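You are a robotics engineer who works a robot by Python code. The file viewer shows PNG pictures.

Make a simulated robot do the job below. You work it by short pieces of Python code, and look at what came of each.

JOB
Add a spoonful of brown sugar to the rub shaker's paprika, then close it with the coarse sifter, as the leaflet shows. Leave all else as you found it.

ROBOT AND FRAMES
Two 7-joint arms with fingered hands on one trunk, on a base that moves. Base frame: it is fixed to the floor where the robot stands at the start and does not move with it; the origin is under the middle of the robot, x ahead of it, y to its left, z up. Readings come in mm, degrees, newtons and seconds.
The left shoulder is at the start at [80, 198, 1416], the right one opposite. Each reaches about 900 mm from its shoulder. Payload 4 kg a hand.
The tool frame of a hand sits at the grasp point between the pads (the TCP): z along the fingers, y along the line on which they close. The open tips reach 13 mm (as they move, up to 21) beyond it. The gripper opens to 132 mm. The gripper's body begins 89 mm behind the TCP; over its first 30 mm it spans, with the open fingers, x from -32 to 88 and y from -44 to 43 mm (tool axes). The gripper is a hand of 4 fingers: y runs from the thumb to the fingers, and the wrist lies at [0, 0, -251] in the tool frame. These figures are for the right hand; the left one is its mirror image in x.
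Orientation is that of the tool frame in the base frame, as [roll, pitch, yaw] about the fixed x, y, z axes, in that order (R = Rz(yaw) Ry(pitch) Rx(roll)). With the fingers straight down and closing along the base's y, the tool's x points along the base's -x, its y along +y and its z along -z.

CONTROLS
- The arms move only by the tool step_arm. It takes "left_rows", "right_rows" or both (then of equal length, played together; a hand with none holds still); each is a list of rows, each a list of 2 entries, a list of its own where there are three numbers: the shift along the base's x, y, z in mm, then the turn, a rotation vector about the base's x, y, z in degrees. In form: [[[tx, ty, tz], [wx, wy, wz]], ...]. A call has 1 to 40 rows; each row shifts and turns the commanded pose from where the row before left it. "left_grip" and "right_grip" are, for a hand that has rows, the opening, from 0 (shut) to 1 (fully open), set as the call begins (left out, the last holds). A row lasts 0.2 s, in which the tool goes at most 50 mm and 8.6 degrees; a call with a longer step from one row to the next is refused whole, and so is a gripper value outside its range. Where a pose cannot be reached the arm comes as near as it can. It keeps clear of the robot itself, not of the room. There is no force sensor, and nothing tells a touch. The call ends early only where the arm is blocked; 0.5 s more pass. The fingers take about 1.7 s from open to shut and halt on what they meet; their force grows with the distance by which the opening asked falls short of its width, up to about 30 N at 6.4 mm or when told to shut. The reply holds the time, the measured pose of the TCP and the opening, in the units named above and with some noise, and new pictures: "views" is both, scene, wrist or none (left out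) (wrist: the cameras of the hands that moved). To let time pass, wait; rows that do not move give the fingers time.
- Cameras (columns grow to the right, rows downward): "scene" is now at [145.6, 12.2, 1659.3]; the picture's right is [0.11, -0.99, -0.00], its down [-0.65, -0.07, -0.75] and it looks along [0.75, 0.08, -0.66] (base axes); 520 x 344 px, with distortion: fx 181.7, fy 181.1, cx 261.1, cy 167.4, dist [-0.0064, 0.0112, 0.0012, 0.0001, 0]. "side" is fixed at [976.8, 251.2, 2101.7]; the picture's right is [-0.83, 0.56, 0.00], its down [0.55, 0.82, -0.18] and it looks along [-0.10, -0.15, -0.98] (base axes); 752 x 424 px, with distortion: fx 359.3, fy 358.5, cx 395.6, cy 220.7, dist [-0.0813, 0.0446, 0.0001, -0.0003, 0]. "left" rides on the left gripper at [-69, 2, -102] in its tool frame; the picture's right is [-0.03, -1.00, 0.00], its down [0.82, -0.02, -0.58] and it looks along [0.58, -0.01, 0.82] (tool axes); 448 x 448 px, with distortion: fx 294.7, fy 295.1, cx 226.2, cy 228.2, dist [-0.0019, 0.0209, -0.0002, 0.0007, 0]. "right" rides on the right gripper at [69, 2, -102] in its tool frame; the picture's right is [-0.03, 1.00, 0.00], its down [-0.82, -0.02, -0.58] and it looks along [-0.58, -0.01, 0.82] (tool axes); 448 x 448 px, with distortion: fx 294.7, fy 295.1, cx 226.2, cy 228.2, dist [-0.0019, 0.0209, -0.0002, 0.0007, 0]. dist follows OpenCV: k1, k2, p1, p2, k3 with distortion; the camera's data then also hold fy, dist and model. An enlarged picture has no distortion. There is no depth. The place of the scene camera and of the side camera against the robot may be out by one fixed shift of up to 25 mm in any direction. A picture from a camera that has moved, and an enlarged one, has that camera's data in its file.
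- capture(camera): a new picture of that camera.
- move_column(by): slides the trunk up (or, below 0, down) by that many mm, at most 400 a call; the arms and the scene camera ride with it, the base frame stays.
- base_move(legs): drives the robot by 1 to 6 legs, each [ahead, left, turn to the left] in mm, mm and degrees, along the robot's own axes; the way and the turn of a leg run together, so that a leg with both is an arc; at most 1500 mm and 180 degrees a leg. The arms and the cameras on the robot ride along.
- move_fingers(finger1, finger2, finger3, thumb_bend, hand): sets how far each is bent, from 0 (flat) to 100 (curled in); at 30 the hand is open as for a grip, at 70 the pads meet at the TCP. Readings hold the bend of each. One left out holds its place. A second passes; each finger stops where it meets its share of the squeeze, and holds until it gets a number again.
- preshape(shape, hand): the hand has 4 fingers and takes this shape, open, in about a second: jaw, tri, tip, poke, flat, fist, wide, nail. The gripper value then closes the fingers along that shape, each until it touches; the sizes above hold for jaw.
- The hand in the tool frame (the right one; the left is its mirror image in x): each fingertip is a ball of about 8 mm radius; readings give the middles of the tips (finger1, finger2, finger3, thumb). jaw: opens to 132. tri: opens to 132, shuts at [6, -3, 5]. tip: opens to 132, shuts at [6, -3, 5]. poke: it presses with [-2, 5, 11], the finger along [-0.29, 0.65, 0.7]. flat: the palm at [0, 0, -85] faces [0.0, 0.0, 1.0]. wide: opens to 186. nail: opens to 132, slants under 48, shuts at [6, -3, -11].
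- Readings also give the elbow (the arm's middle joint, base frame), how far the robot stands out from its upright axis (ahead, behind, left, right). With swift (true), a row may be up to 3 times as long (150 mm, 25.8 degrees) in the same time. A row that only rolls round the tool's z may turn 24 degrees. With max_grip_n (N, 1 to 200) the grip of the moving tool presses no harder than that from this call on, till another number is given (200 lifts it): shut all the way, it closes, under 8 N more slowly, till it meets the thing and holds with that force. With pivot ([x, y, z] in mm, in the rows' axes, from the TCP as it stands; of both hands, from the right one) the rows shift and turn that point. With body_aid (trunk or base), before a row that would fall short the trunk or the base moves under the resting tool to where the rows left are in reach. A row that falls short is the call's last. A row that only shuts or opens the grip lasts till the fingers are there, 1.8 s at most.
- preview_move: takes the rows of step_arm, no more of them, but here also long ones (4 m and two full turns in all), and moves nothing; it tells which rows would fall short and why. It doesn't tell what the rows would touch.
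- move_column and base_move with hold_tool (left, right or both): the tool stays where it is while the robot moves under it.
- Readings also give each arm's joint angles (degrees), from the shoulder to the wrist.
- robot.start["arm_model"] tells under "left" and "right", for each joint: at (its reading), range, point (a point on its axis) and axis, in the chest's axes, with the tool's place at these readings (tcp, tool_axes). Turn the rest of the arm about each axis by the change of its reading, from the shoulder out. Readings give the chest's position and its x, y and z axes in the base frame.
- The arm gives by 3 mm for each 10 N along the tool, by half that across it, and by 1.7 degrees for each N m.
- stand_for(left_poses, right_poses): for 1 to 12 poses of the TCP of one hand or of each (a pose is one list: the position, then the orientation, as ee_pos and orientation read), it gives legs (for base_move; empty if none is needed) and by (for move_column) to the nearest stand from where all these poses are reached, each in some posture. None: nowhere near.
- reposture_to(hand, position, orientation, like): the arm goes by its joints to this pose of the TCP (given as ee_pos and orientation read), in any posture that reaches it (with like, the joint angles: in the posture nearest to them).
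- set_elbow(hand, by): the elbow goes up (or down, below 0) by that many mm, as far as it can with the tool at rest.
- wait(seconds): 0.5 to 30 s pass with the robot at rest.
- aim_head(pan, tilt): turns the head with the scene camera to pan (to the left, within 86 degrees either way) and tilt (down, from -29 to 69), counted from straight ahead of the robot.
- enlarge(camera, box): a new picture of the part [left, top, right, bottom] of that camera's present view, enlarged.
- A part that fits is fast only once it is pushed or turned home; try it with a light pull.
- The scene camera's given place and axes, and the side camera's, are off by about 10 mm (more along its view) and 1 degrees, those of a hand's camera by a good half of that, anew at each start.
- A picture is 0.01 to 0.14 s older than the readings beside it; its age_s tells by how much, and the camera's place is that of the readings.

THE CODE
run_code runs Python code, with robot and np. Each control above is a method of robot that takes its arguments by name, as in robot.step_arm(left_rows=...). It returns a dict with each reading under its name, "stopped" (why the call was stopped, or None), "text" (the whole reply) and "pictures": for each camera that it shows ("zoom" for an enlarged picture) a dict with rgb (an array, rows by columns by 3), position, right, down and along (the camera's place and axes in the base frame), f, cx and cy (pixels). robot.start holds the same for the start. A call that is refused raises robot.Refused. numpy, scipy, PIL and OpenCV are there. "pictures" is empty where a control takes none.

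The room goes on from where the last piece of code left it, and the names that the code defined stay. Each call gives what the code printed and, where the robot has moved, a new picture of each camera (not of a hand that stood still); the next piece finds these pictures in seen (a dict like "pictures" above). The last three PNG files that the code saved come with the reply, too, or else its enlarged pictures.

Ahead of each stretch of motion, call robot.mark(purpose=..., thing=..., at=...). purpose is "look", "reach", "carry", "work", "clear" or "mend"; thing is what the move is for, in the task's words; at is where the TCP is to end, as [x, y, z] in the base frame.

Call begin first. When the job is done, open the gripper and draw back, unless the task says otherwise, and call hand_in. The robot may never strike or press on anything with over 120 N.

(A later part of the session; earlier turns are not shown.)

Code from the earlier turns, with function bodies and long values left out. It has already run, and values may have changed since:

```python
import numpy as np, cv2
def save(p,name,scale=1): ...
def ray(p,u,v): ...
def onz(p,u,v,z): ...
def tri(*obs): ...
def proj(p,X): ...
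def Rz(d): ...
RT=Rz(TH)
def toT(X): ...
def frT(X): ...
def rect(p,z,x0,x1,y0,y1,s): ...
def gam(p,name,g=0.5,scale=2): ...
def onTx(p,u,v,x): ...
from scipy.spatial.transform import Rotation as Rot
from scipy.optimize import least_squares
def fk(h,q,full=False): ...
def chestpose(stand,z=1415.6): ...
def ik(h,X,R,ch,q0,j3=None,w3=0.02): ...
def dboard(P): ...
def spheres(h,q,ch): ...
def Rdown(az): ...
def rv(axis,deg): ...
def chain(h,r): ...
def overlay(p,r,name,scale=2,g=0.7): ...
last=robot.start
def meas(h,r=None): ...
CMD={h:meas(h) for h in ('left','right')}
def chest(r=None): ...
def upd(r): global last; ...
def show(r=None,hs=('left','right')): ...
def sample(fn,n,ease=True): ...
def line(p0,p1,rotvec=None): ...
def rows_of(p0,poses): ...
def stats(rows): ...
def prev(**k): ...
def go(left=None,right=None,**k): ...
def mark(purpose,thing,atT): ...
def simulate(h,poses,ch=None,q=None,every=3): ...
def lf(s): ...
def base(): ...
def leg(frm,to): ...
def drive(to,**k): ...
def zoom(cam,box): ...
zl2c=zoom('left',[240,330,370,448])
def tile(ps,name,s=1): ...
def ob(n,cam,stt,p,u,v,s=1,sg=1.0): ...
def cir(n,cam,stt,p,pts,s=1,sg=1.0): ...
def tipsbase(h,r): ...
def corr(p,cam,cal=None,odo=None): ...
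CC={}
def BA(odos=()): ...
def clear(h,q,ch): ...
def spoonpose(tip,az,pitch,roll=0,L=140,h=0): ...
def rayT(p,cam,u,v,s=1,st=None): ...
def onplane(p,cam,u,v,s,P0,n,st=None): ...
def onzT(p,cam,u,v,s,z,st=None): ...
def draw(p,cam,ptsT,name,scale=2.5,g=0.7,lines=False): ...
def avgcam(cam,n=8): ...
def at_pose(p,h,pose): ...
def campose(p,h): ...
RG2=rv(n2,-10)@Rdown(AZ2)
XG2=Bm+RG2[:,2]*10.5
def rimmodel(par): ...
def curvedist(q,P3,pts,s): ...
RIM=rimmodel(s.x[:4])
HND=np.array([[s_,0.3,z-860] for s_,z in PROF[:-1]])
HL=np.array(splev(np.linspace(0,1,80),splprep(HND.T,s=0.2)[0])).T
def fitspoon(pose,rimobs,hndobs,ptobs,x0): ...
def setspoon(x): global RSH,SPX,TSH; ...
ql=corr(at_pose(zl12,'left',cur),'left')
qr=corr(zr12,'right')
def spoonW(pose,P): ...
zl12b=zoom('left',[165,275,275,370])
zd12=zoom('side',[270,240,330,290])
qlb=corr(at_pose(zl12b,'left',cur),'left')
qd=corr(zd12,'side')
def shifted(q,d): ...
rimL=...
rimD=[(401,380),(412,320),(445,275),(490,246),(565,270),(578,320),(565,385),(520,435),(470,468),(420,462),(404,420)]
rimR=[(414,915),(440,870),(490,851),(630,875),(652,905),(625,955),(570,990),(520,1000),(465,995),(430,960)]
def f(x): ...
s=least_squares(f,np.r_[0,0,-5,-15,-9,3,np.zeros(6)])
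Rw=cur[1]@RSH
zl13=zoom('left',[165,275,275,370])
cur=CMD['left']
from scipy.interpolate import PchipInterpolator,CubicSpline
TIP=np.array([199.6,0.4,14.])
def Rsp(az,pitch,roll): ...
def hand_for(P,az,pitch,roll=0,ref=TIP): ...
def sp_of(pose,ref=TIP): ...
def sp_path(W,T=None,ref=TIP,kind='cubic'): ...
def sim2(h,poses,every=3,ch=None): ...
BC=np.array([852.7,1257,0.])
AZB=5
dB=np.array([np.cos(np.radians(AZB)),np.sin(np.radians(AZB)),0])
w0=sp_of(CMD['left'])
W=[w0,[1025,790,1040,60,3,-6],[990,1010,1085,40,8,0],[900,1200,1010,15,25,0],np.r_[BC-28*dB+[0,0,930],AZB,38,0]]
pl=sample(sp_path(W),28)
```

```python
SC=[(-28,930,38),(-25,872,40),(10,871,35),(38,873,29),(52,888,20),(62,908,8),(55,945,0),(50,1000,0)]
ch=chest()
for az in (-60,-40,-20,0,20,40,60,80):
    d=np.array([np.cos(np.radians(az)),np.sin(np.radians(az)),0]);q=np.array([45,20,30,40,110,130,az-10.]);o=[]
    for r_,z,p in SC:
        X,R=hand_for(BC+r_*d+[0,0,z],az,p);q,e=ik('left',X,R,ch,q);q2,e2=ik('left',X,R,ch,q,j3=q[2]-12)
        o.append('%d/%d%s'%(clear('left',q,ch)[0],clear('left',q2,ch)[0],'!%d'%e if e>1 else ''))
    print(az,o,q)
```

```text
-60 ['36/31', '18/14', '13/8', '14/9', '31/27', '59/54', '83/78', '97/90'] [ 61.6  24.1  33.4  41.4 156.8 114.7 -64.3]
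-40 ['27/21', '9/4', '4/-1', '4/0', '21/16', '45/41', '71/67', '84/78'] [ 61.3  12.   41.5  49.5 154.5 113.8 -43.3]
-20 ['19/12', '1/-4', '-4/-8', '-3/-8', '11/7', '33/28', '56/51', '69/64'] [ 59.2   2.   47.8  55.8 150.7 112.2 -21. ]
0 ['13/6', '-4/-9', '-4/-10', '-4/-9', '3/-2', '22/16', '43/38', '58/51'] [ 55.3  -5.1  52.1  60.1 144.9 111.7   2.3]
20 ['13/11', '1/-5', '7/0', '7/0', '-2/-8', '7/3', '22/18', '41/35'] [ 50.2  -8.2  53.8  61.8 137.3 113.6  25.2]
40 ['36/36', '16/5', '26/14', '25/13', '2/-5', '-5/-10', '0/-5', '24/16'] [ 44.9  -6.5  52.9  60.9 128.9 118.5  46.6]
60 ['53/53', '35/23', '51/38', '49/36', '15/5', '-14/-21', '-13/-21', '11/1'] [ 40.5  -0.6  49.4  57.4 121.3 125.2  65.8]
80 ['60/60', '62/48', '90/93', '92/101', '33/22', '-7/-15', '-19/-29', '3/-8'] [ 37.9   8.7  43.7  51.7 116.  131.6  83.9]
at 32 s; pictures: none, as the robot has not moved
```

```python
c0,Rc0=chest()
for dx,dy in ((-50,0),(-80,0),(-80,20),(-105,20)):
  ch=(c0+[dx,dy,0],Rc0);print(dx,dy)
  for az in (-30,-10,10,30):
    d=np.array([np.cos(np.radians(az)),np.sin(np.radians(az)),0]);q=np.array([45,20,30,40,110,130,az-10.]);o=[]
    for r_,z,p in SC:
        X,R=hand_for(BC+r_*d+[0,0,z],az,p);q,e=ik('left',X,R,ch,q);q2,e2=ik('left',X,R,ch,q,j3=q[2]-12)
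        o.append('%d/%d%s'%(clear('left',q,ch)[0],clear('left',q2,ch)[0],'!%d'%e if e>1 else ''))
    print('  ',az,o)
```

```text
-50 0
   -30 ['42/35', '24/19', '19/14', '20/15', '35/30', '58/53', '82/77', '95/90']
   -10 ['35/28', '18/12', '17/10', '17/11', '26/21', '45/41', '68/63', '82/76']
   10 ['32/25', '21/14', '27/18', '26/18', '20/14', '30/26', '46/43', '64/59']
   30 ['37/35', '38/28', '63/81', '56/42', '21/14', '15/11', '23/19', '43/37']
-80 0
   -30 ['54/47', '37/32', '33/27', '34/28', '47/42', '70/65', '94/89', '107/102']
   -10 ['48/40', '34/27', '36/27', '36/27', '39/33', '55/51', '78/74', '92/86']
   10 ['47/39', '47/35', '59/58', '62/59', '35/28', '39/35', '54/51', '71/67']
   30 ['55/45', '61/61!5', '63/63!11', '63/63!10', '42/33', '25/21', '30/26', '50/44']
-80 20
   -30 ['55/49', '38/33', '33/28', '34/29', '49/45', '72/67', '96/91', '108/104']
   -10 ['48/41', '33/27', '32/25', '32/26', '40/35', '58/54', '80/76', '95/89']
   10 ['45/38', '37/29', '46/36', '44/35', '34/28', '42/38', '57/54', '73/69']
   30 ['50/46', '71/80', '67/66!4', '67/67!3', '36/29', '28/24', '33/29', '52/46']
-105 20
   -30 ['65/59', '49/44', '46/40', '46/40', '59/55', '82/77', '105/101', '118/113']
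   -10 ['59/52', '48/41', '52/42', '51/42', '51/45', '66/62', '87/84', '102/97']
   10 ['58/50', '66/64', '64/64!5', '65/65!4', '48/41', '49/46', '63/60', '79/75']
   30 ['68/58', '67/67!9', '69/69!15', '69/69!14', '60/48', '36/32', '38/35', '57/52']
at 32 s; pictures: none, as the robot has not moved
```

```python
AZB=3;dB=np.array([np.cos(np.radians(AZB)),np.sin(np.radians(AZB)),0])
HOV=BC-25*dB+[0,0,945]
W=[w0,[1025,790,1025,60,2,-6],[1010,1000,1055,40,6,0],[960,1190,1010,15,22,0],np.r_[HOV+[85,0,0],AZB,36,0]]
pl=sample(sp_path(W),26)
sim2('left',pl,2)
X,R=pl[-1];q,e=ik('left',X,R,chest(),np.array([45,20,30,40,110,130,-10.]))
for dx in (0,-30,-60,-85): print(dx,clear('left',q,(c0+[dx,0,0],Rc0)))
print(np.array([spoonW(p,TIP)[0] for p in pl[::3]]))
t=robot.preview_move(left_rows=rows_of(CMD['left'],pl))['text'];print(t,stats(rows_of(CMD['left'],pl)))
```

```text
0 [989.  627.5 922.4] [-28.9  29.2  25.3  33.3 135.2 109.2 155.6] 0.0 (18, 66) 4 44
2 [982.4 646.8 959.2] [-27.   23.8  31.8  39.8 128.9 121.9 143.2] 0.0 (21, 69) 7 44
4 [ 972.4  681.1 1007.3] [-23.8  18.6  39.   47.  117.2 139.9 122.8] 0.0 (30, 69) 13 51
6 [ 962.2  727.4 1038.6] [-19.4  13.8  44.4  52.4 102.6 156.7  98.9] 0.0 (33, 72) 26 54
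8 [ 951.5  785.6 1053.4] [-13.4   5.8  56.   50.3  96.4 162.   82.2] 0.0 (41, 79) 41 64
10 [ 939.5  851.5 1057.5] [ -6.   -0.7  62.6  51.   95.  162.   68.4] 0.0 (41, 88) 41 65
12 [ 925.8  921.  1057. ] [  2.8  -3.7  62.9  55.   94.2 162.   52.8] 0.0 (36, 99) 36 58
14 [ 910.   990.2 1056.7] [ 12.2  -3.3  60.9  57.5  94.1 162.   36.4] 0.0 (34, 111) 34 54
16 [ 892.4 1056.8 1055.8] [ 21.3   0.4  57.4  56.9  94.1 162.   20. ] 0.0 (34, 120) 34 53
18 [ 873.4 1118.5 1051.2] [ 28.9   7.5  50.6  55.   93.  162.    4.7] 0.0 (33, 125) 33 52
20 [ 853.  1173.2 1039.6] [ 34.5  15.7  42.6  50.6  94.8 156.8  -3.9] 0.0 (33, 125) 26 51
22 [ 832.2 1220.  1020. ] [ 38.1  23.9  34.9  42.9  99.3 146.1  -5.2] 0.0 (34, 121) 19 55
24 [ 819.  1248.4 1004.3] [ 39.8  30.1  28.8  36.8 102.1 137.5  -3.8] 0.0 (38, 118) 24 62
25 [ 817.4 1251.9 1002.2] [ 40.   30.9  28.   36.  102.5 136.4  -3.5] 0.0 (39, 117) 25 64
0 (39, 117)
-30 (39, 147)
-60 (43, 177)
-85 (53, 202)
[[1031.7  729.7  932.4]
 [1027.6  761.8  992.3]
 [1023.1  820.4 1043.6]
 [1018.4  901.9 1059.3]
 [1010.8  992.7 1055.6]
 [ 997.3 1079.6 1046.6]
 [ 975.7 1155.3 1027.9]
 [ 944.4 1215.3  989.6]
 [ 914.9 1253.1  948.1]]
every row is in reach
left fingertips at the last pose, as now bent (base frame): [[1355.0, 590.0, 1019.0], [1384.0, 574.0, 1003.0], [1393.0, 588.0, 1006.0], [1365.0, 605.0, 1022.0]] (26, np.float64(35.7), np.float64(4.8))
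at 32 s; pictures: scene, side
```

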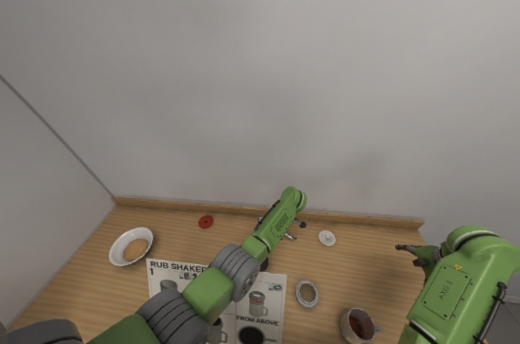

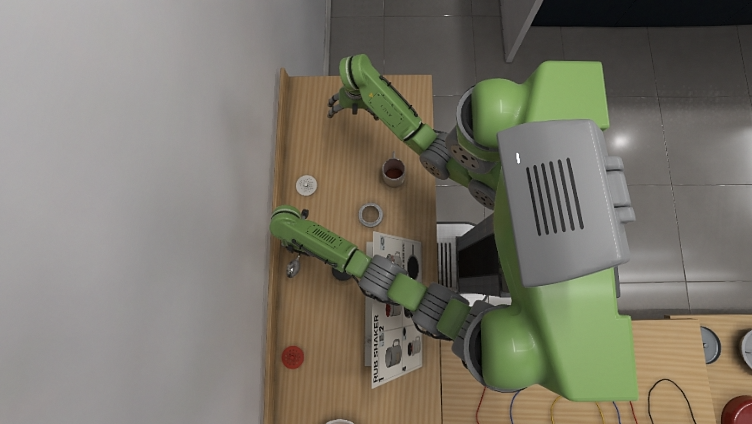

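```python
mark('carry','spoon',pl[-1][0]-[85,0,0])
go(left=pl);show(hs=('left',))
zl14=zoom('left',[60,0,400,400]);R14=last
if not last['stopped'] and clear('left',last['left_joint angles'],chest())[0]>10:
    b=base();r=drive((b[0]-85,b[1],b[2]));show()
    R15=last;zl15=zoom('left',[60,60,400,400]);gam(zl14,'a.png',0.8,2);gam(zl15,'b.png',0.8,2.5)
```

```text
t 38.7 stopped None base [420.5 652.2] 0.1 chest z 1412.9
left T [ 813.9 1253.5 1002.8] err [-3.5  1.6  0.6] rot err [-0.3 -0.1  0.1] w 2.8 q [40.2, 27.4, 50.7, 11.0, 109.4, 127.2, 5.0] clear (61, 121)
leg [-85.    0.1   0. ]
t 40.5 stopped None base [331.8 653.5] 0.1 chest z 1414.6
left T [ 724.3 1254.5 1003.2] err [0. 0. 0.] rot err [0. 0. 0.] w 2.7 q [40.2, 27.6, 50.5, 11.0, 109.4, 127.2, 5.0] clear (78, 212)
right T [ 719.3  204.1 1060.4] err [0. 0. 0.] rot err [0. 0. 0.] w 131.9 q [40.0, -31.4, 84.4, 64.3, 129.8, 137.0, -91.5] clear (275, 342)
at 40 s; pictures: scene, right, left, side, a.png, b.png
```

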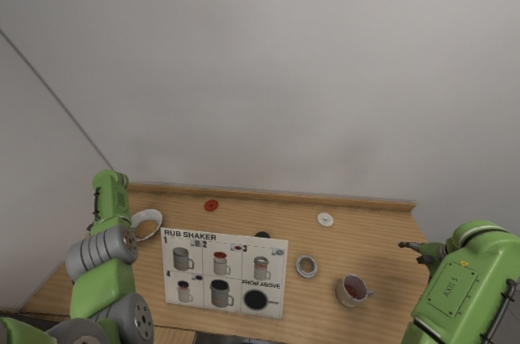

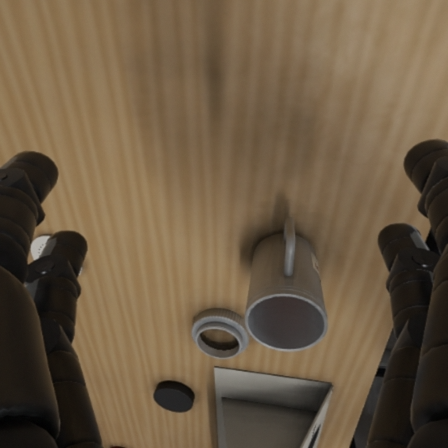

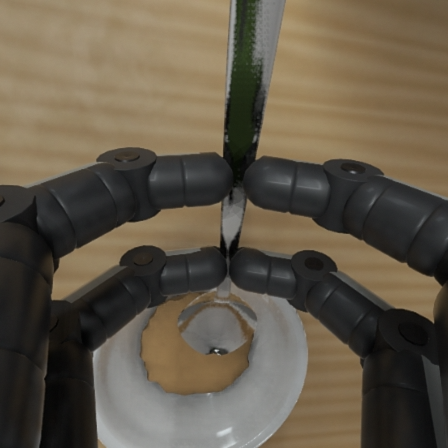

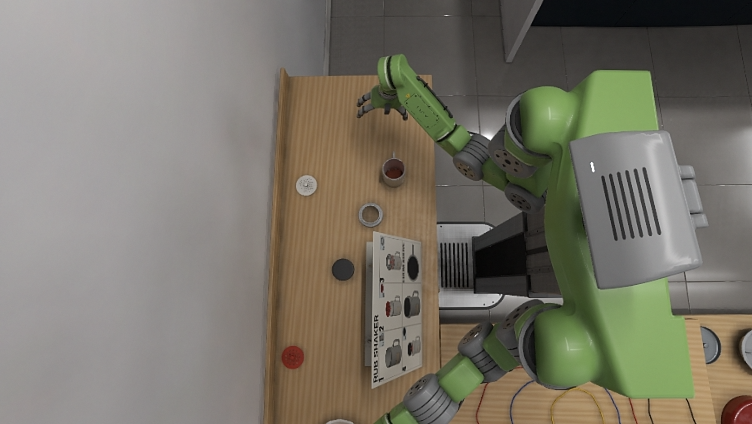

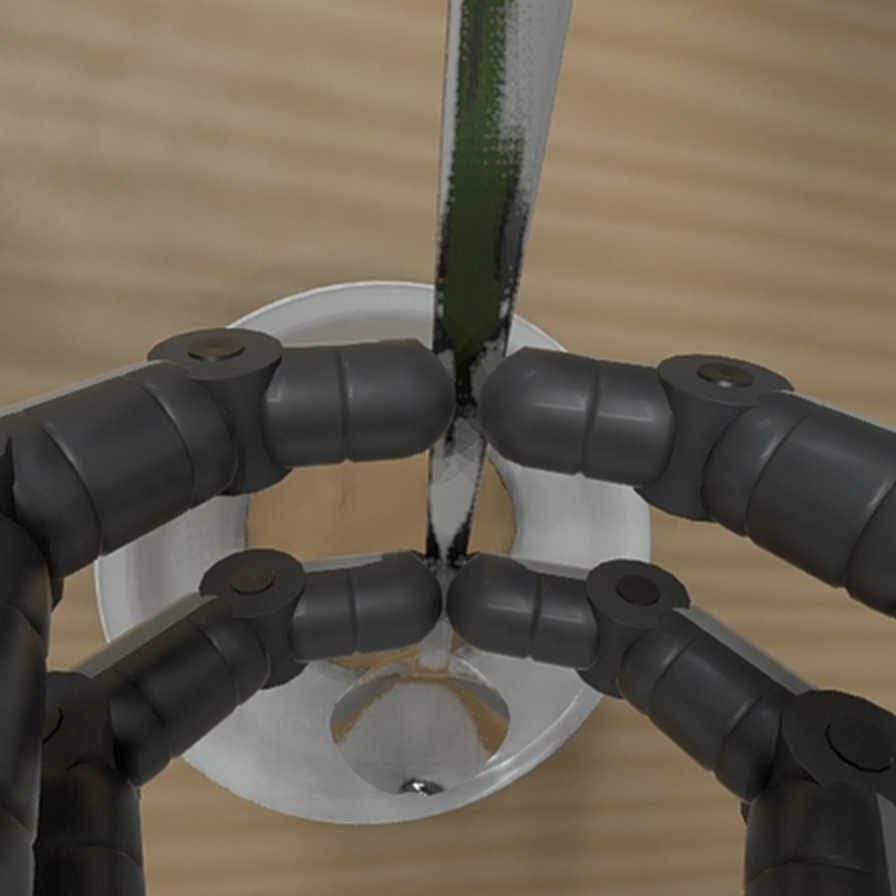

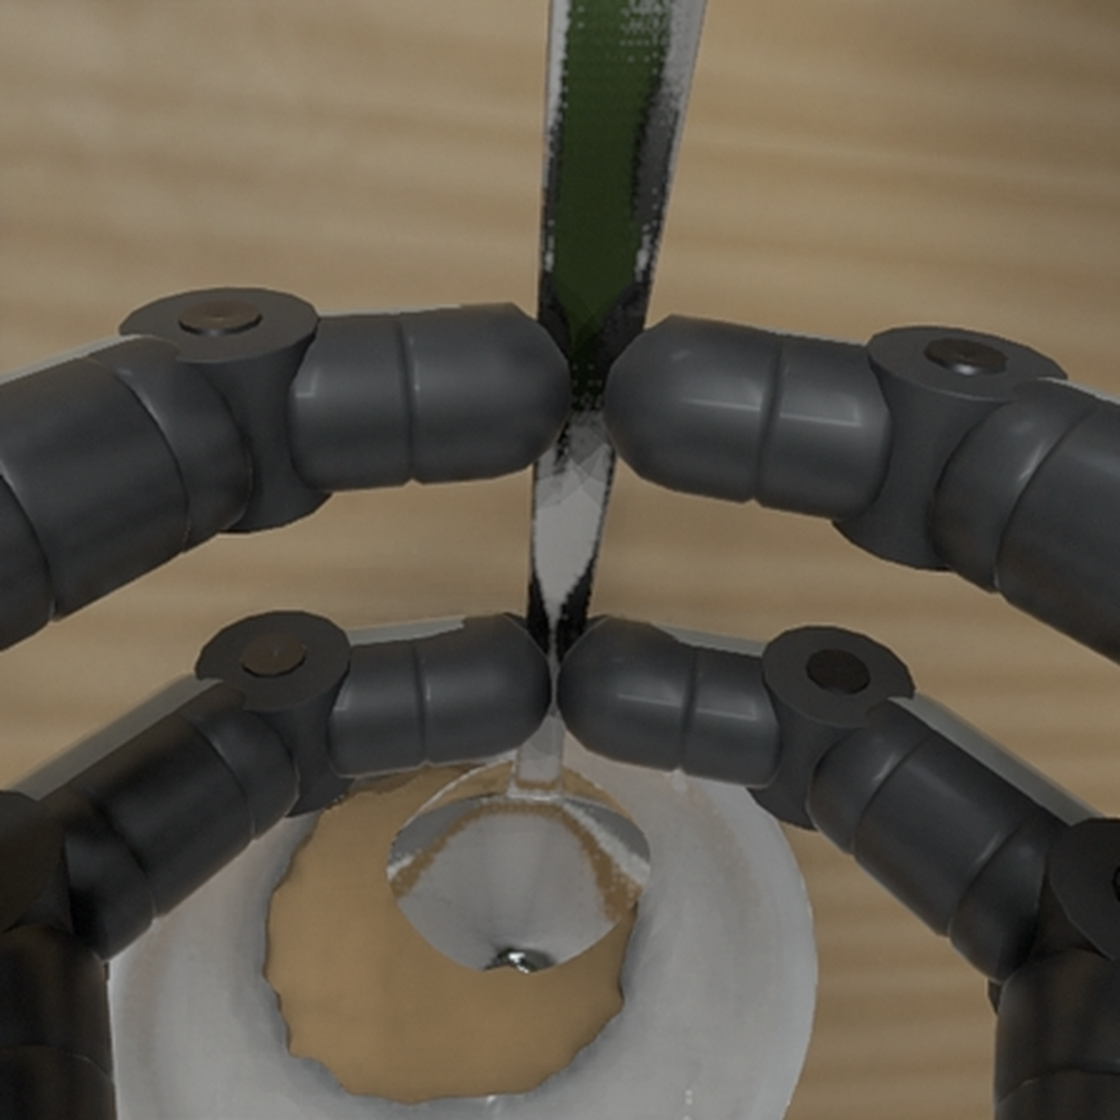

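```python
zl15b=zoom('left',[165,275,275,370]);gam(zl15b,'a.png',0.9,2.5)
zl15c=zoom('left',[85,225,315,448]);gam(zl15c,'b.png',0.9,2.5)
zs15=zoom('scene',[115,195,190,250]);gam(zs15,'c.png',0.9,2)
```

```text
at 40 s; pictures: a.png, b.png, c.png
```

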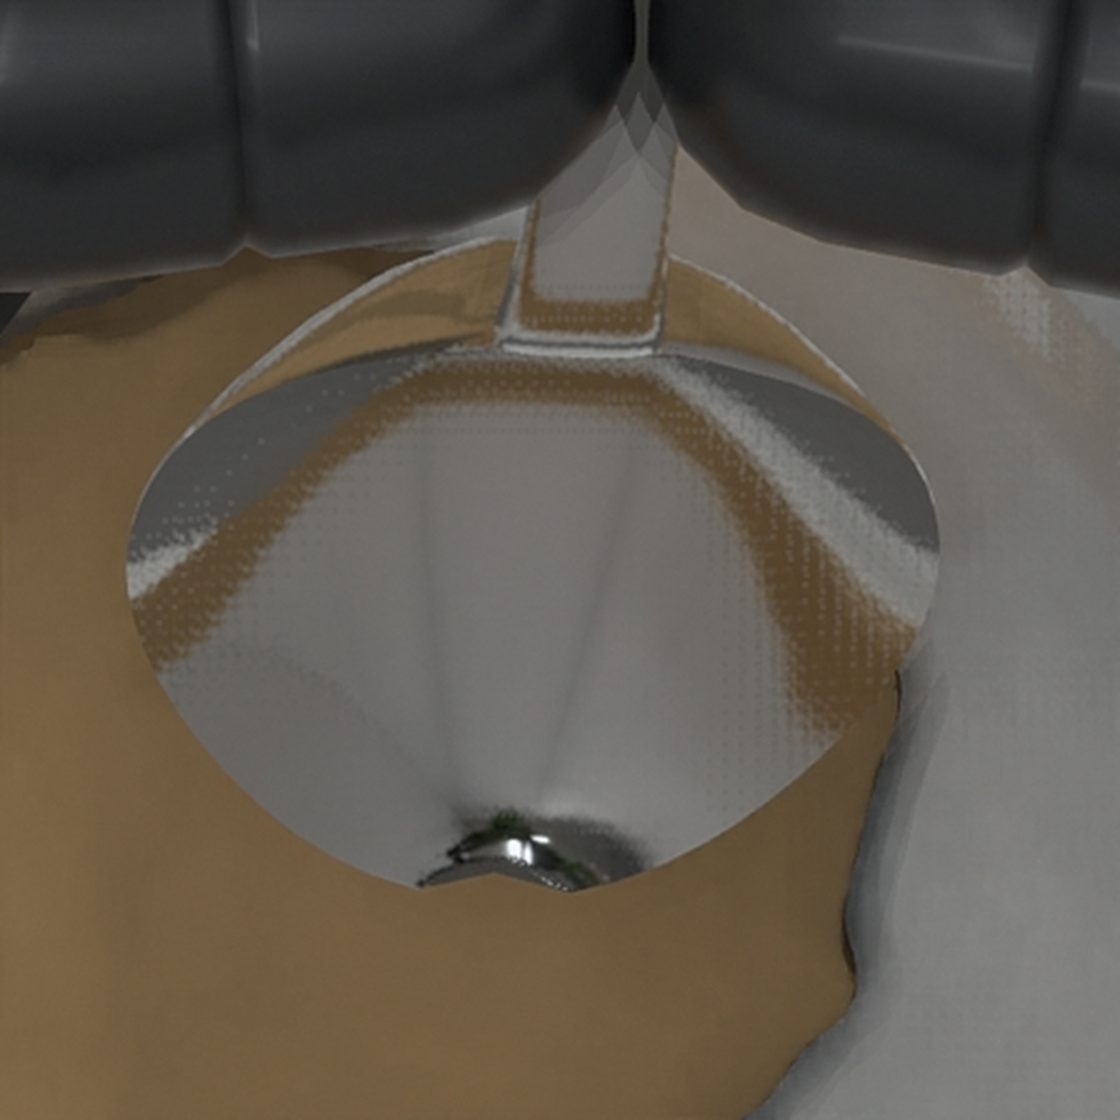

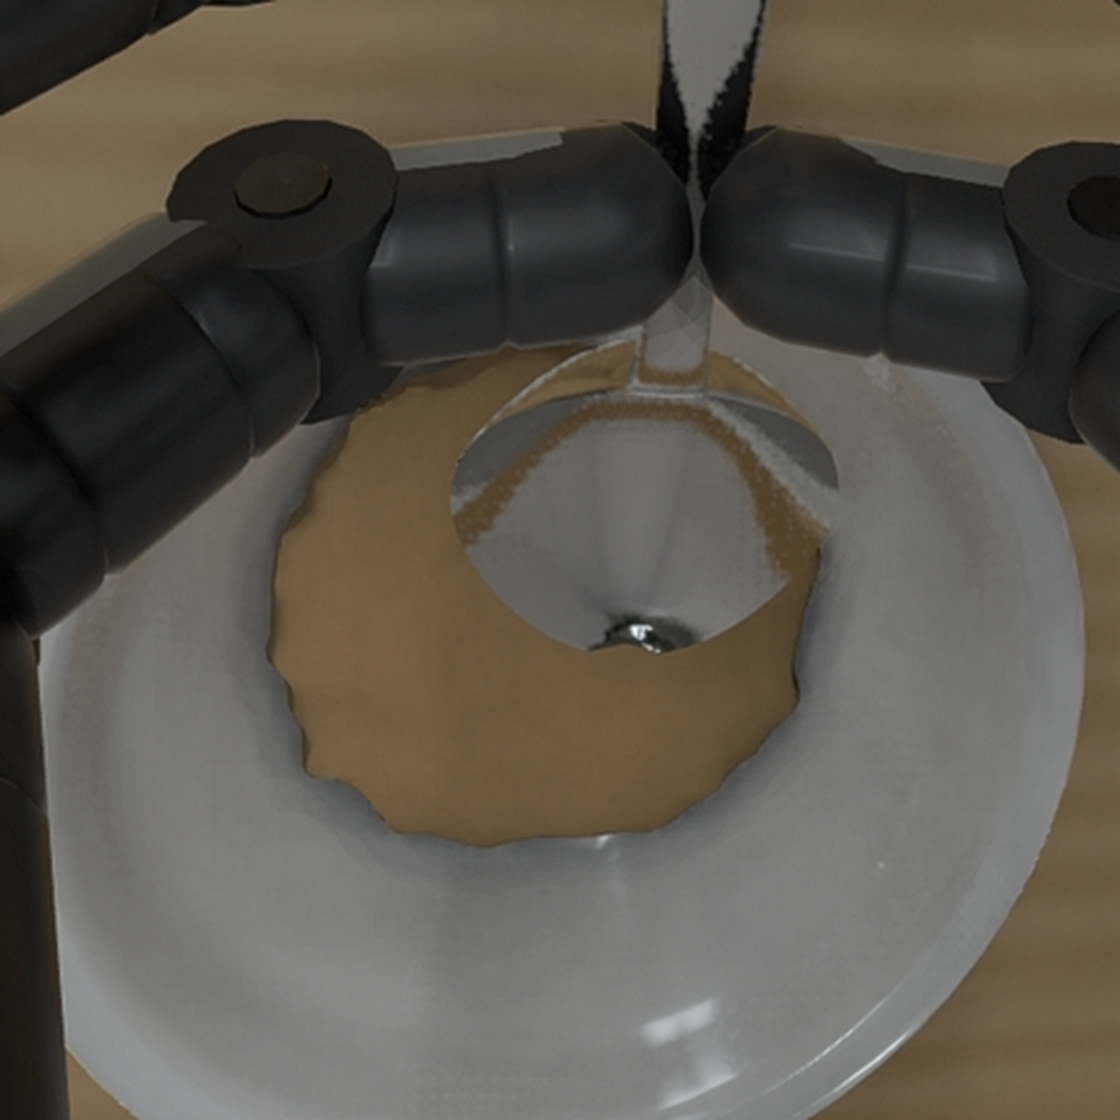

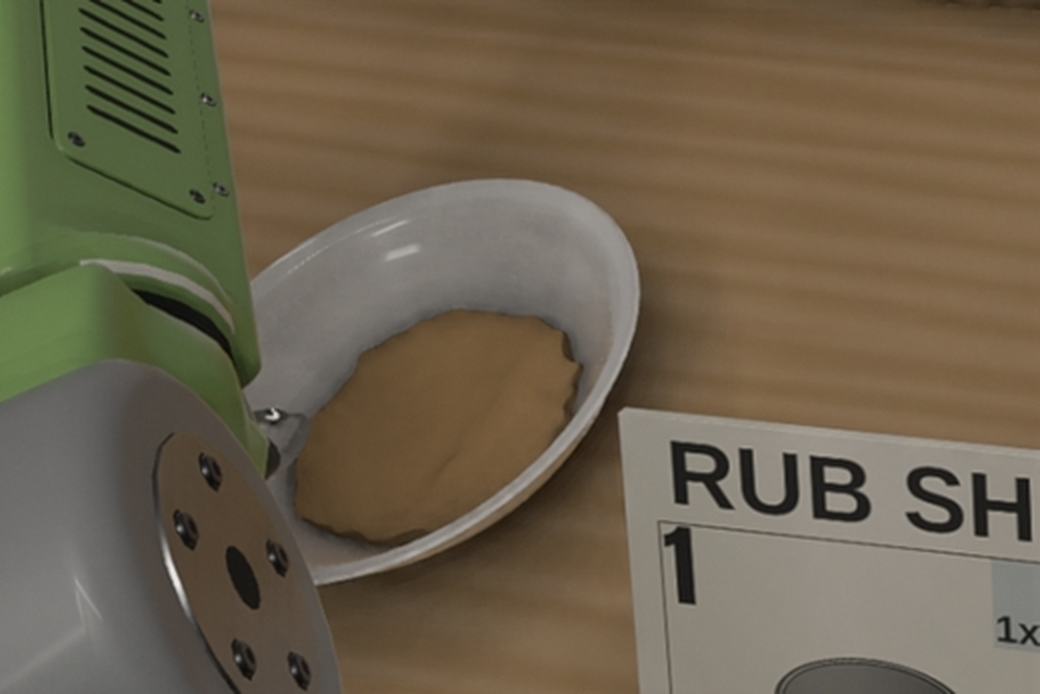

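```python
def mixpose(r,p,h):
    a=meas(h,r);b=campose(p,h);return (a[0]+b[0])/2,Rot.from_matrix(np.array([a[1],b[1]])).mean().as_matrix()
p14=mixpose(R14,zl14,'left');p15=mixpose(R15,zl15,'left');print(p14[0],p15[0])
cir('bowl','left',14,at_pose(zl14,'left',p14),[(95,570),(380,281),(260,308),(540,330),(650,535),(560,750),(380,824),(230,785)],2,1)
cir('bowl','left',15,at_pose(zl15c,'left',p15),[(1030,440),(1084,660),(1030,880),(920,1030),(820,1115),(130,1112),(70,1055)],2.5,1.5)
cir('bowl','scene',15,zs15,[(500,179),(639,295),(600,415),(480,525),(330,583),(300,243)],2,1)
ob('btl','scene',15,zs15,620,412,2)
BA(odos=(2,3,14,15))
cur=p15
def fitL(p,pose,rim,s,neck,x0,hnd=None):
    q=corr(at_pose(p,'left',pose),'left');X,R=pose
    def f(x):
        Rs=Rot.from_rotvec(np.radians(x[3:6])).as_matrix()@np.diag([1,-1,-1.])
        W=lambda P:X+(x[:3]+(P-[88,0,11])@Rs.T)@R.T
        E=[2*curvedist(q,W(RIM),rim,s)]
        Y=W(np.array([135,0.4,15.4]))@RT.T;E.append(((proj(q,Y)[0]+.5)*s-.5-neck)/s/q['f']*np.linalg.norm(Y-q['position']))
        E.append((x[:3]-[0.4,0,-6.5])*[0.5,1,1])
        if hnd: E.append(2*curvedist(corr(at_pose(hnd[0],'left',pose),'left'),W(HL),hnd[1],hnd[2]))
        return np.concatenate(E)
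    s_=least_squares(f,x0);print(s_.x,s_.fun);return s_.x
x=fitL(zl15b,cur,[(127,560),(150,480),(220,412),(330,368),(450,348),(700,358),(820,392),(910,455),(940,550),(915,640),(830,740),(730,815),(630,877),(380,878),(280,820),(190,720),(145,640)],2.5,(578,347),SPX,(zl15,[(628,5),(603,200),(570,510),(565,560)],2.5))
setspoon(x);print(sp_of(cur))
```

```text
[ 814.8 1253.6 1002.4] [ 724.2 1254.3 1003.3]
cost 51.9 n 306
{'scene': [8.92, 2.0, -8.79, -1.04, -0.36, 0.59], 'side': [-0.24, 3.37, -6.27, -0.41, -0.18, -0.18], 'left': [-1.51, 4.74, 14.25, -0.12, -0.39, -0.77], 'right': [-1.09, 2.52, 3.87, -0.22, -0.24, 0.13], 'shift': [-2.52, -2.35, 8.52]} {2: array([-0.1,  0. ,  0.1]), 3: array([-0.1, -0.9,  0. ]), 14: array([ 0.4,  0.2, -0. ]), 15: array([-0.2, -0.1,  0. ])}
bbl [ 592.4 1026.5  861.7]
bbr [588.3 602.6 867.9]
btl [ 741.3 1023.  1124.9]
btr [ 739.2  603.8 1124. ]
corner [535.7 -50.1 858.3]
lipend [1077.2  -36.4  878.3]
rknob [1026.   993.2  876.7]
send [966.3 538.8 862.1]
sneck [1001.3  669.1  875.8]
stand [780.1 602.6 863. ]
stip [1018.9  731.3  873.6]
t2c [527.8 885.8 861.6]
wknob [1000.4  395.3  876.1]
bowl [ 856.2 1257.5  914.9] 83.8
captop [859.9 699.8 875. ] 37.6
red [1026.1  993.8  865.6] 37.9
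ringtop [765.  508.4 887.1] 34.2
shaker [682.3 369.3 965.6] 38.1
white [1000.5  395.6  866.1] 38.2
  big ('shaker', 'left', 1) [ 0.  -0.3 -0.7  0.4 -2.5 -1.3  1.3  1.2]
  big ('ringtop', 'right', 2) [-0.3 -0.7 -2.4 -1.2 -1.4]
[  0.4   1.   -6.7  -0.1 -10.2   3.5] [ 0.1 -1.3 -1.5  0.1  1.6  1.1 -0.4 -1.4  0.1  1.   0.8  0.2 -1.4 -0.6
 -0.1  0.6  0.8 -0.4 -0.9 -0.   1.  -0.2 -0.4 -0.5  0.5  0.7]
[ 819.5 1259.   946.     4.4   35.8   12.2]
at 40 s; pictures: none, as the robot has not moved
```

```python
BC=toT(CC['bowl'][:3])*[1,1,0];print(BC)
zz=np.arange(860,916,4.)
def rcurve(p,cam,u,v,s,st):
    o,d=rayT(p,cam,u,v,s,st);return np.array([np.linalg.norm((o+d*(z-o[2])/d[2]-BC)[:2]) for z in zz])
env=np.array([rcurve(zl2c,'left',u,v,2,2) for u,v in [(550,710),(565,685),(590,655),(620,632),(660,616),(720,613),(780,625),(830,648),(868,672)]])
print(zz);print(env)
print('sugar')
for p,cam,s,st,pts in [(at_pose(zl15c,'left',p15),'left',2.5,15,[(270,650),(305,770),(400,830),(490,847),(650,830),(740,765),(800,695),(820,560),(285,540),(350,425)]),(at_pose(zl14,'left',p14),'left',2,14,[(246,510),(517,520),(495,465),(320,662)]),(zs15,'scene',2,15,[(295,470),(358,353),(455,309),(540,316),(305,425)])]:
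    print(np.array([rcurve(p,cam,u,v,s,st)[3:8] for u,v in pts]).T)
```

```text
[ 856.2 1257.5    0. ]
[860. 864. 868. 872. 876. 880. 884. 888. 892. 896. 900. 904. 908. 912.]
[[100.3  94.   88.2  82.9  78.4  74.6  71.7  69.9  69.2  69.6  71.1  73.7
   77.3  81.7]
 [ 79.8  74.8  70.6  67.2  64.9  63.7  63.6  64.7  67.   70.2  74.4  79.3
   84.8  90.8]
 [ 57.2  54.9  53.9  54.2  55.8  58.6  62.5  67.1  72.5  78.4  84.7  91.4
   98.4 105.5]
 [ 42.5  44.   46.9  51.1  56.1  61.8  68.1  74.7  81.7  88.8  96.2 103.6
  111.2 118.9]
 [ 34.6  40.1  46.5  53.3  60.4  67.8  75.3  82.9  90.6  98.3 106.1 114.
  121.8 129.7]
 [ 31.2  39.2  47.2  55.2  63.2  71.1  79.1  87.1  95.2 103.2 111.2 119.2
  127.2 135.2]
 [ 33.1  40.1  47.4  54.9  62.6  70.3  78.1  86.   93.8 101.7 109.7 117.6
  125.5 133.5]
 [ 38.4  42.2  47.1  52.9  59.2  65.9  72.9  80.1  87.5  95.  102.6 110.3
  118.  125.8]
 [ 48.2  48.8  50.8  54.   58.2  63.2  68.8  75.   81.5  88.3  95.4 102.6
  110.  117.5]]
sugar
[[48.  51.9 51.5 51.3 55.1 54.7 55.6 51.9 46.8 48. ]
 [47.4 50.  48.8 48.1 51.7 51.7 53.2 50.7 47.2 49.2]
 [46.9 48.3 46.1 45.  48.4 48.8 50.8 49.6 47.7 50.5]
 [46.5 46.6 43.5 41.9 45.1 45.9 48.5 48.6 48.3 51.9]
 [46.3 45.1 41.  38.8 41.7 43.1 46.4 47.8 49.  53.2]]
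[[48.5 52.2 50.5 50.5]
 [48.3 50.9 49.8 49.1]
 [48.2 49.7 49.  47.7]
 [48.1 48.5 48.3 46.3]
 [48.  47.4 47.6 44.9]]
[[52.8 60.3 56.2 50.6 55.8]
 [50.7 56.4 52.8 49.1 52.7]
 [48.8 52.5 49.5 47.8 49.7]
 [47.1 48.6 46.2 46.8 46.9]
 [45.7 44.8 43.  46.  44.1]]
at 40 s; pictures: none, as the robot has not moved
```

```python
setspoon(np.array([0.4,0.8,-6.7,-0.8,-10.2,3.4]))
BP=np.array([(0,867),(30,867.5),(38,870.5),(45,875.5),(50.5,881.5),(57.5,890.5),(63.5,900.5),(69,908.5),(75,914.5),(84,916),(84,913)])
BPd=np.vstack([a+(b-a)*t for a,b in zip(BP[:-1],BP[1:]) for t in np.linspace(0,1,20)])
def dbowl(P):
    r=np.linalg.norm((P-BC)[:,:2],axis=1);Q=np.stack([r,P[:,2]],1)
    d=np.linalg.norm(Q[:,None]-BPd,axis=-1).min(1)
    return np.where((r<84)&(P[:,2]<np.interp(r,BP[:-1,0],BP[:-1,1])),-d,d)
cb=np.array([163,0.5,0.])
UND=np.vstack([np.c_[cb[:2]+(RIM[::6,:2]-cb[:2])*k,np.full(40,14*k**2.0)] for k in (1,.85,.7,.5,.25)])
FNG=np.array([[sx*18,sy*y,z,r] for sx in (1,-1) for sy in (1,-1) for y,z,r in [(9,-10,9),(22,-13,9),(35,-16.5,11),(48,-29,10),(62,-42,11)]]+[[-69,2,-102,22]])
def chk(pose):
    return dbowl(spoonW(pose,UND)).min(),dbowl(spoonW(pose,HL)).min()-1.5,(dbowl(pose[0]+FNG[:,:3]@pose[1].T)-FNG[:,3]).min()
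AZB=-8;dB=np.array([np.cos(np.radians(AZB)),np.sin(np.radians(AZB)),0])
SC=[(-27,903,40),(-25,882,40),(-14,871.5,38),(8,870,34),(27,870.5,30),(40,875.5,26),(49.5,886,20),(56.5,897,14),(60.5,909,7),(59,924,1),(55,945,-1)]
W=[sp_of(CMD['left'])]+[np.r_[BC+r_*dB+[0,0,z],AZB,p,0] for r_,z,p in SC]
q=np.array(last['left_joint angles']);ch=chest()
for w in W:
    P=hand_for(w[:3],*w[3:]);q,e=ik('left',*P,ch,q);print(w,np.array(chk(P)),q,round(e,1),clear('left',q,ch))
print(robot.preview_move(left_rows=rows_of(CMD['left'],[hand_for(w[:3],*w[3:]) for w in W[1:]]))['text'])
```

```text
[ 819.6 1259.3  946.     4.4   35.8   11.5] [37.5 67.7 81.4] [ 40.2  29.7  30.2  38.2  98.1 141.8  -9.2] 0.0 (52, 212)
[ 829.5 1261.3  903.    -8.    40.     0. ] [ 8.9 29.3 43. ] [ 41.6  68.   -9.   16.2 118.1 116.    7. ] 0.2 (94, 183)
[ 831.5 1261.   882.    -8.    40.     0. ] [-3.1  9.  22.4] [ 41.4  67.3 -12.   18.7 120.  112.7   9.3] 5.7 (82, 187)
[ 842.4 1259.4  871.5   -8.    38.     0. ] [-0.7  4.2  7.4] [ 41.4  66.6 -12.   18.7 123.4 108.9  11.7] 8.4 (77, 189)
[ 864.2 1256.4  870.    -8.    34.     0. ] [2.8 7.9 3.6] [ 41.2  66.5 -12.   18.8 128.4 104.8  13.9] 9.4 (76, 188)
[ 883.  1253.7  870.5   -8.    30.     0. ] [2.6 8.3 6.6] [ 41.3  66.5 -12.   18.7 133.  101.   15.5] 9.2 (76, 189)
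[ 895.9 1251.9  875.5   -8.    26.     0. ] [2.9 8.9 5.3] [ 41.8  66.6 -12.   18.7 137.   98.4  16.1] 5.8 (79, 192)
[ 905.3 1250.6  886.    -8.    20.     0. ] [3.6 8.2 3.9] [ 43.2  55.9   5.7  13.7 141.8  97.2  14.3] 0.0 (81, 204)
[ 912.2 1249.6  897.    -8.    14.     0. ] [4.2 5.5 2.7] [ 44.9  43.8  15.4  23.4 144.6 101.5   9.5] 0.0 (73, 226)
[ 916.2 1249.1  909.    -8.     7.     0. ] [ 7.3  0.1 -0.1] [ 47.1  35.5  21.5  29.5 150.5 101.1   6.8] 0.0 (78, 249)
[ 914.7 1249.3  924.    -8.     1.     0. ] [18.   0.2  0.2] [ 49.5  29.2  26.1  34.1 155.8 100.8   4.4] 0.0 (87, 257)
[ 910.7 1249.8  945.    -8.    -1.     0. ] [36.5 16.6 15.7] [ 50.6  25.9  29.6  37.6 155.9 104.5   2. ] 0.0 (94, 262)
left hand would fall short: row 2, 3, 4, 5, 6 (row 2: the arm is stretched; short by 19.0 mm and 0.0 degrees; another posture of the arm reaches the last pose; with body_aid the robot looks for a place from which the rows are in reach)
left fingertips at the last pose, as now bent (base frame): [[1348.0, 616.0, 940.0], [1376.0, 594.0, 947.0], [1386.0, 606.0, 947.0], [1360.0, 631.0, 940.0]]
at 40 s; pictures: scene, side
```

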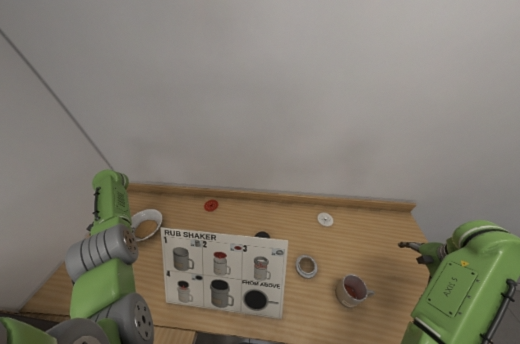

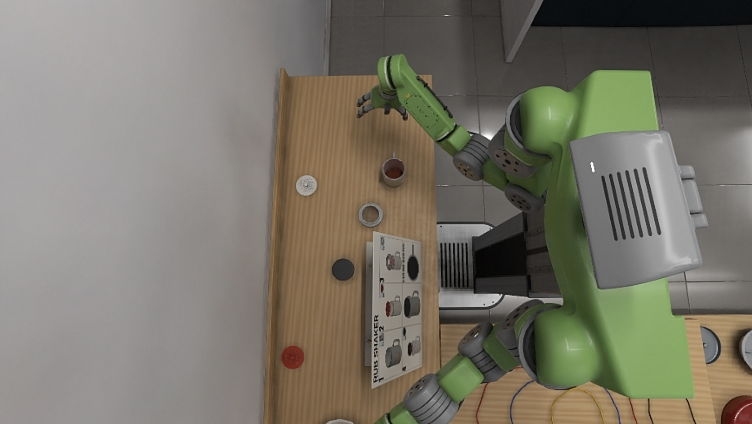

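```python
SC=[(-22,903,44),(-19,882,44),(-10,871.5,41),(10,870,35),(28,870.5,30),(40.5,875.5,26),(50,886,20.5),(57.5,898,15),(62,911,8.5),(60,928,2),(55,950,-1)]
for AZB in (-25,-35,-45):
    dB=np.array([np.cos(np.radians(AZB)),np.sin(np.radians(AZB)),0]);print(AZB)
    W=[sp_of(CMD['left'])]+[np.r_[BC+r_*dB+[0,0,z],AZB,p,0] for r_,z,p in SC]
    q=np.array(last['left_joint angles'])
    for w in W[1:]:
        P=hand_for(w[:3],*w[3:]);q,e=ik('left',*P,ch,q);wr=P[0]-251*P[1][:,2]
        print('  ',np.array(chk(P)),q[:4],round(e,1),clear('left',q,ch)[0],round(np.linalg.norm(wr-(ch[0]+ch[1]@[78.6,197.8,0]))))
    print(robot.preview_move(left_rows=rows_of(CMD['left'],[hand_for(w[:3],*w[3:]) for w in W[1:]]))['text'][:200])
```

```text
-25
   [15.4 33.9 46.1] [ 39.5  69.  -12.   18.7] 5.4 84 656
   [ 4.7 15.8 25. ] [ 39.3  67.3 -12.   18.8] 11.0 72 664
   [ 4.4 10.5 11.4] [ 39.8  66.5 -12.   18.8] 11.6 69 665
   [ 2.9 10.4  6.3] [ 40.6  66.4 -12.   18.7] 9.1 73 661
   [2.6 8.7 7.1] [ 41.2  66.3 -12.   18.7] 7.4 75 659
   [2.6 9.  5.4] [ 41.8  66.5 -11.9  18.7] 4.9 79 655
   [3.2 9.4 5.1] [43.3 64.6 -5.1 12.9] 0.1 91 646
   [3.9 9.  6.2] [45.  51.1 10.  18. ] 0.0 84 638
   [7.2 5.9 5.6] [47.3 44.8 15.  23. ] 0.0 89 630
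   [20.2  6.5  6.6] [50.2 39.8 18.9 26.9] 0.0 100 621
   [40.5 21.5 20.7] [51.9 36.5 22.4 30.4] 0.0 110 612
left hand would fall short: row 1, 2, 3, 4, 5, 6 (row 1: the arm is stretched; short by 8.0 mm and 3.0 degrees; another posture of the arm reaches the last pose; with body_aid the robot looks for a pl
-35
   [15.4 33.9 46.1] [ 39.4  68.7 -11.7  18.5] 2.3 83 650
   [ 4.7 15.8 25. ] [ 39.2  67.1 -12.   18.7] 7.7 70 659
   [ 4.4 10.5 11.4] [ 39.7  66.3 -12.   18.7] 8.8 68 661
   [ 2.9 10.4  6.3] [ 40.6  66.3 -12.   18.7] 7.2 72 658
   [2.6 8.7 7.1] [ 41.2  66.3 -12.   18.7] 6.2 74 657
   [2.6 9.  5.4] [ 41.8  66.5 -11.9  18.7] 4.3 79 654
   [3.2 9.4 5.1] [ 43.4  66.6 -11.   17.9] 0.6 89 648
   [3.9 9.  6.2] [45.2 57.   5.3 13.3] 0.0 95 643
   [7.2 5.9 5.6] [47.6 51.8  9.6 17.6] 0.0 100 639
   [20.2  6.5  6.6] [50.6 48.6 12.2 20.2] 0.0 113 635
   [40.5 21.5 20.7] [52.3 45.5 15.7 23.7] 0.0 122 629
left hand would fall short: row 1, 2, 3, 4, 5, 6 (row 1: the arm is stretched; short by 4.0 mm and 1.0 degrees; another posture of the arm reaches the last pose; with body_aid the robot looks for a pl
-45
   [15.4 33.9 46.1] [39.3 65.3 -2.1 10.4] 0.0 87 645
   [ 4.7 15.8 25. ] [ 39.1  66.9 -11.9  18.7] 4.2 69 654
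   [ 4.4 10.5 11.4] [ 39.7  66.1 -12.   18.7] 6.0 67 656
   [ 2.9 10.4  6.3] [ 40.6  66.2 -12.   18.7] 5.2 71 655
   [2.6 8.7 7.1] [ 41.2  66.2 -11.9  18.7] 4.9 74 654
   [2.6 9.  5.4] [ 41.9  66.4 -11.9  18.6] 3.8 79 653
   [3.2 9.4 5.1] [ 43.5  66.9 -11.7  18.5] 1.9 89 650
   [3.9 9.  6.2] [ 45.3  67.  -10.7  17.7] 0.5 101 648
   [7.2 5.9 5.6] [ 47.7  67.1 -10.8  17.7] 0.6 114 648
   [20.2  6.5  6.6] [ 50.6  66.8 -11.5  20.1] 1.4 128 649
   [40.5 21.5 20.7] [52.3 63.6 -8.5 24.7] 0.2 136 646
left hand would fall short: row 2, 3, 4, 5, 6 (row 2: the arm is stretched; short by 11.0 mm and 0.0 degrees; another posture of the arm reaches the last pose; with body_aid the robot looks for a plac
at 40 s; pictures: scene, side
```

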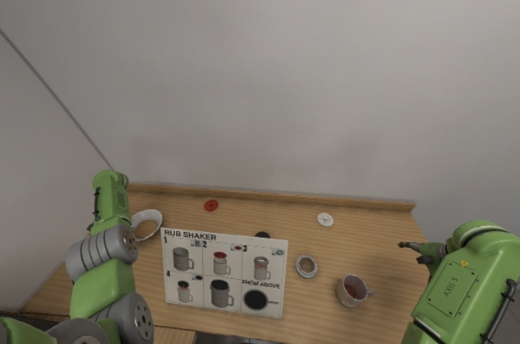

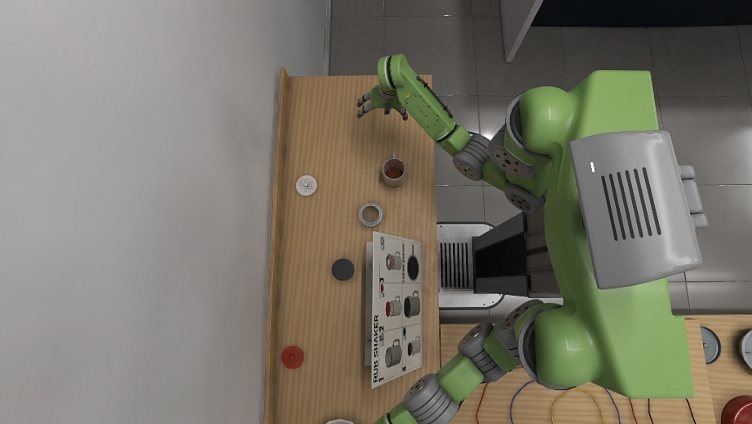

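```python
c1,Rc1=chest();print(c1)
for dx in (45,60,75,88):
  for zc_ in (1415,):
    ch=(np.r_[c1[0]+dx,c1[1],zc_],Rc1)
    for AZB in (-30,-10,10):
        dB=np.array([np.cos(np.radians(AZB)),np.sin(np.radians(AZB)),0]);o=[];D=[]
        q=np.array(last['left_joint angles'])
        for r_,z,p in SC:
            P=hand_for(BC+r_*dB+[0,0,z],AZB,p,0);q,e=ik('left',*P,ch,q);wr=P[0]-251*P[1][:,2]
            o.append(clear('left',q,ch)[0]);D.append(np.linalg.norm(wr-(ch[0]+ch[1]@[78.6,197.8,0])))
        print(dx,zc_,AZB,o,round(max(D)))
    for n,P in (('spoon',(XG2,RG2)),('red',(np.array([1026,994,875.]),Rdown(15)))):
        wr=P[0]-251*P[1][:,2];print('    ',n,round(np.linalg.norm(wr-(ch[0]+ch[1]@[78.6,197.8,0]))))
```

```text
[ 329.9  654.5 1414.6]
45 1415 -30 [47, 44, 44, 45, 46, 47, 52, 59, 70, 85, 95] 632
45 1415 -10 [60, 65, 62, 54, 51, 49, 48, 51, 58, 69, 79] 641
45 1415 10 [77, 81, 77, 65, 57, 51, 45, 44, 47, 55, 64] 649
     spoon 661
     red 657
60 1415 -30 [38, 35, 34, 36, 37, 39, 45, 53, 64, 78, 88] 622
60 1415 -10 [49, 49, 47, 43, 41, 41, 41, 45, 53, 64, 73] 631
60 1415 10 [61, 68, 62, 51, 46, 43, 38, 38, 41, 49, 58] 639
     spoon 649
     red 644
75 1415 -30 [29, 24, 24, 26, 28, 31, 37, 45, 56, 71, 81] 612
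75 1415 -10 [38, 36, 34, 32, 31, 32, 34, 39, 47, 58, 67] 621
75 1415 10 [49, 51, 46, 39, 35, 33, 32, 32, 36, 44, 52] 629
     spoon 638
     red 631
88 1415 -30 [21, 17, 17, 19, 21, 24, 31, 39, 50, 65, 75] 604
88 1415 -10 [30, 27, 25, 24, 24, 24, 28, 34, 42, 53, 62] 613
88 1415 10 [40, 40, 36, 30, 27, 26, 25, 27, 31, 39, 47] 621
     spoon 628
     red 619
at 40 s; pictures: none, as the robot has not moved
```

```python
mark('mend','spoon',CMD['left'][0])
b=base();r=drive((b[0]+76,b[1],b[2]),hold_tool='left');show();print(chest()[0])
R16=last;zl16=zoom('left',[85,225,315,448]);p16=mixpose(R16,zl16,'left');print(p16[0])
circ=lambda c,r,z,n=60:np.array([[c[0]+r*np.cos(t),c[1]+r*np.sin(t),z] for t in np.linspace(0,2*np.pi,n,endpoint=False)])
draw(at_pose(zl16,'left',p16),'left',np.vstack([spoonW(p16,RIM[::6]),circ(BC,83.8,914.9),circ(BC,48.5,882)]),'a.png',2);
```

```text
leg [76.  -0.1  0. ]
t 42.7 stopped None base [410.  653.4] -0.4 chest z 1414.4
left T [ 727.6 1253.7 1003.9] err [0. 0. 0.] rot err [0. 0. 0.] w 2.7 q [46.0, 6.6, 70.4, 16.1, 106.9, 128.9, -3.2] clear (51, 208)
right T [ 798.6  204.4 1059. ] err [0. 0. 0.] rot err [0. 0. 0.] w 131.9 q [40.1, -31.7, 84.5, 64.5, 129.8, 137.1, -91.7] clear (221, 263)
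[ 411.6  653.7 1414.4]
[ 727.1 1254.1 1003.6]
at 43 s; pictures: scene, right, side, a.png
```

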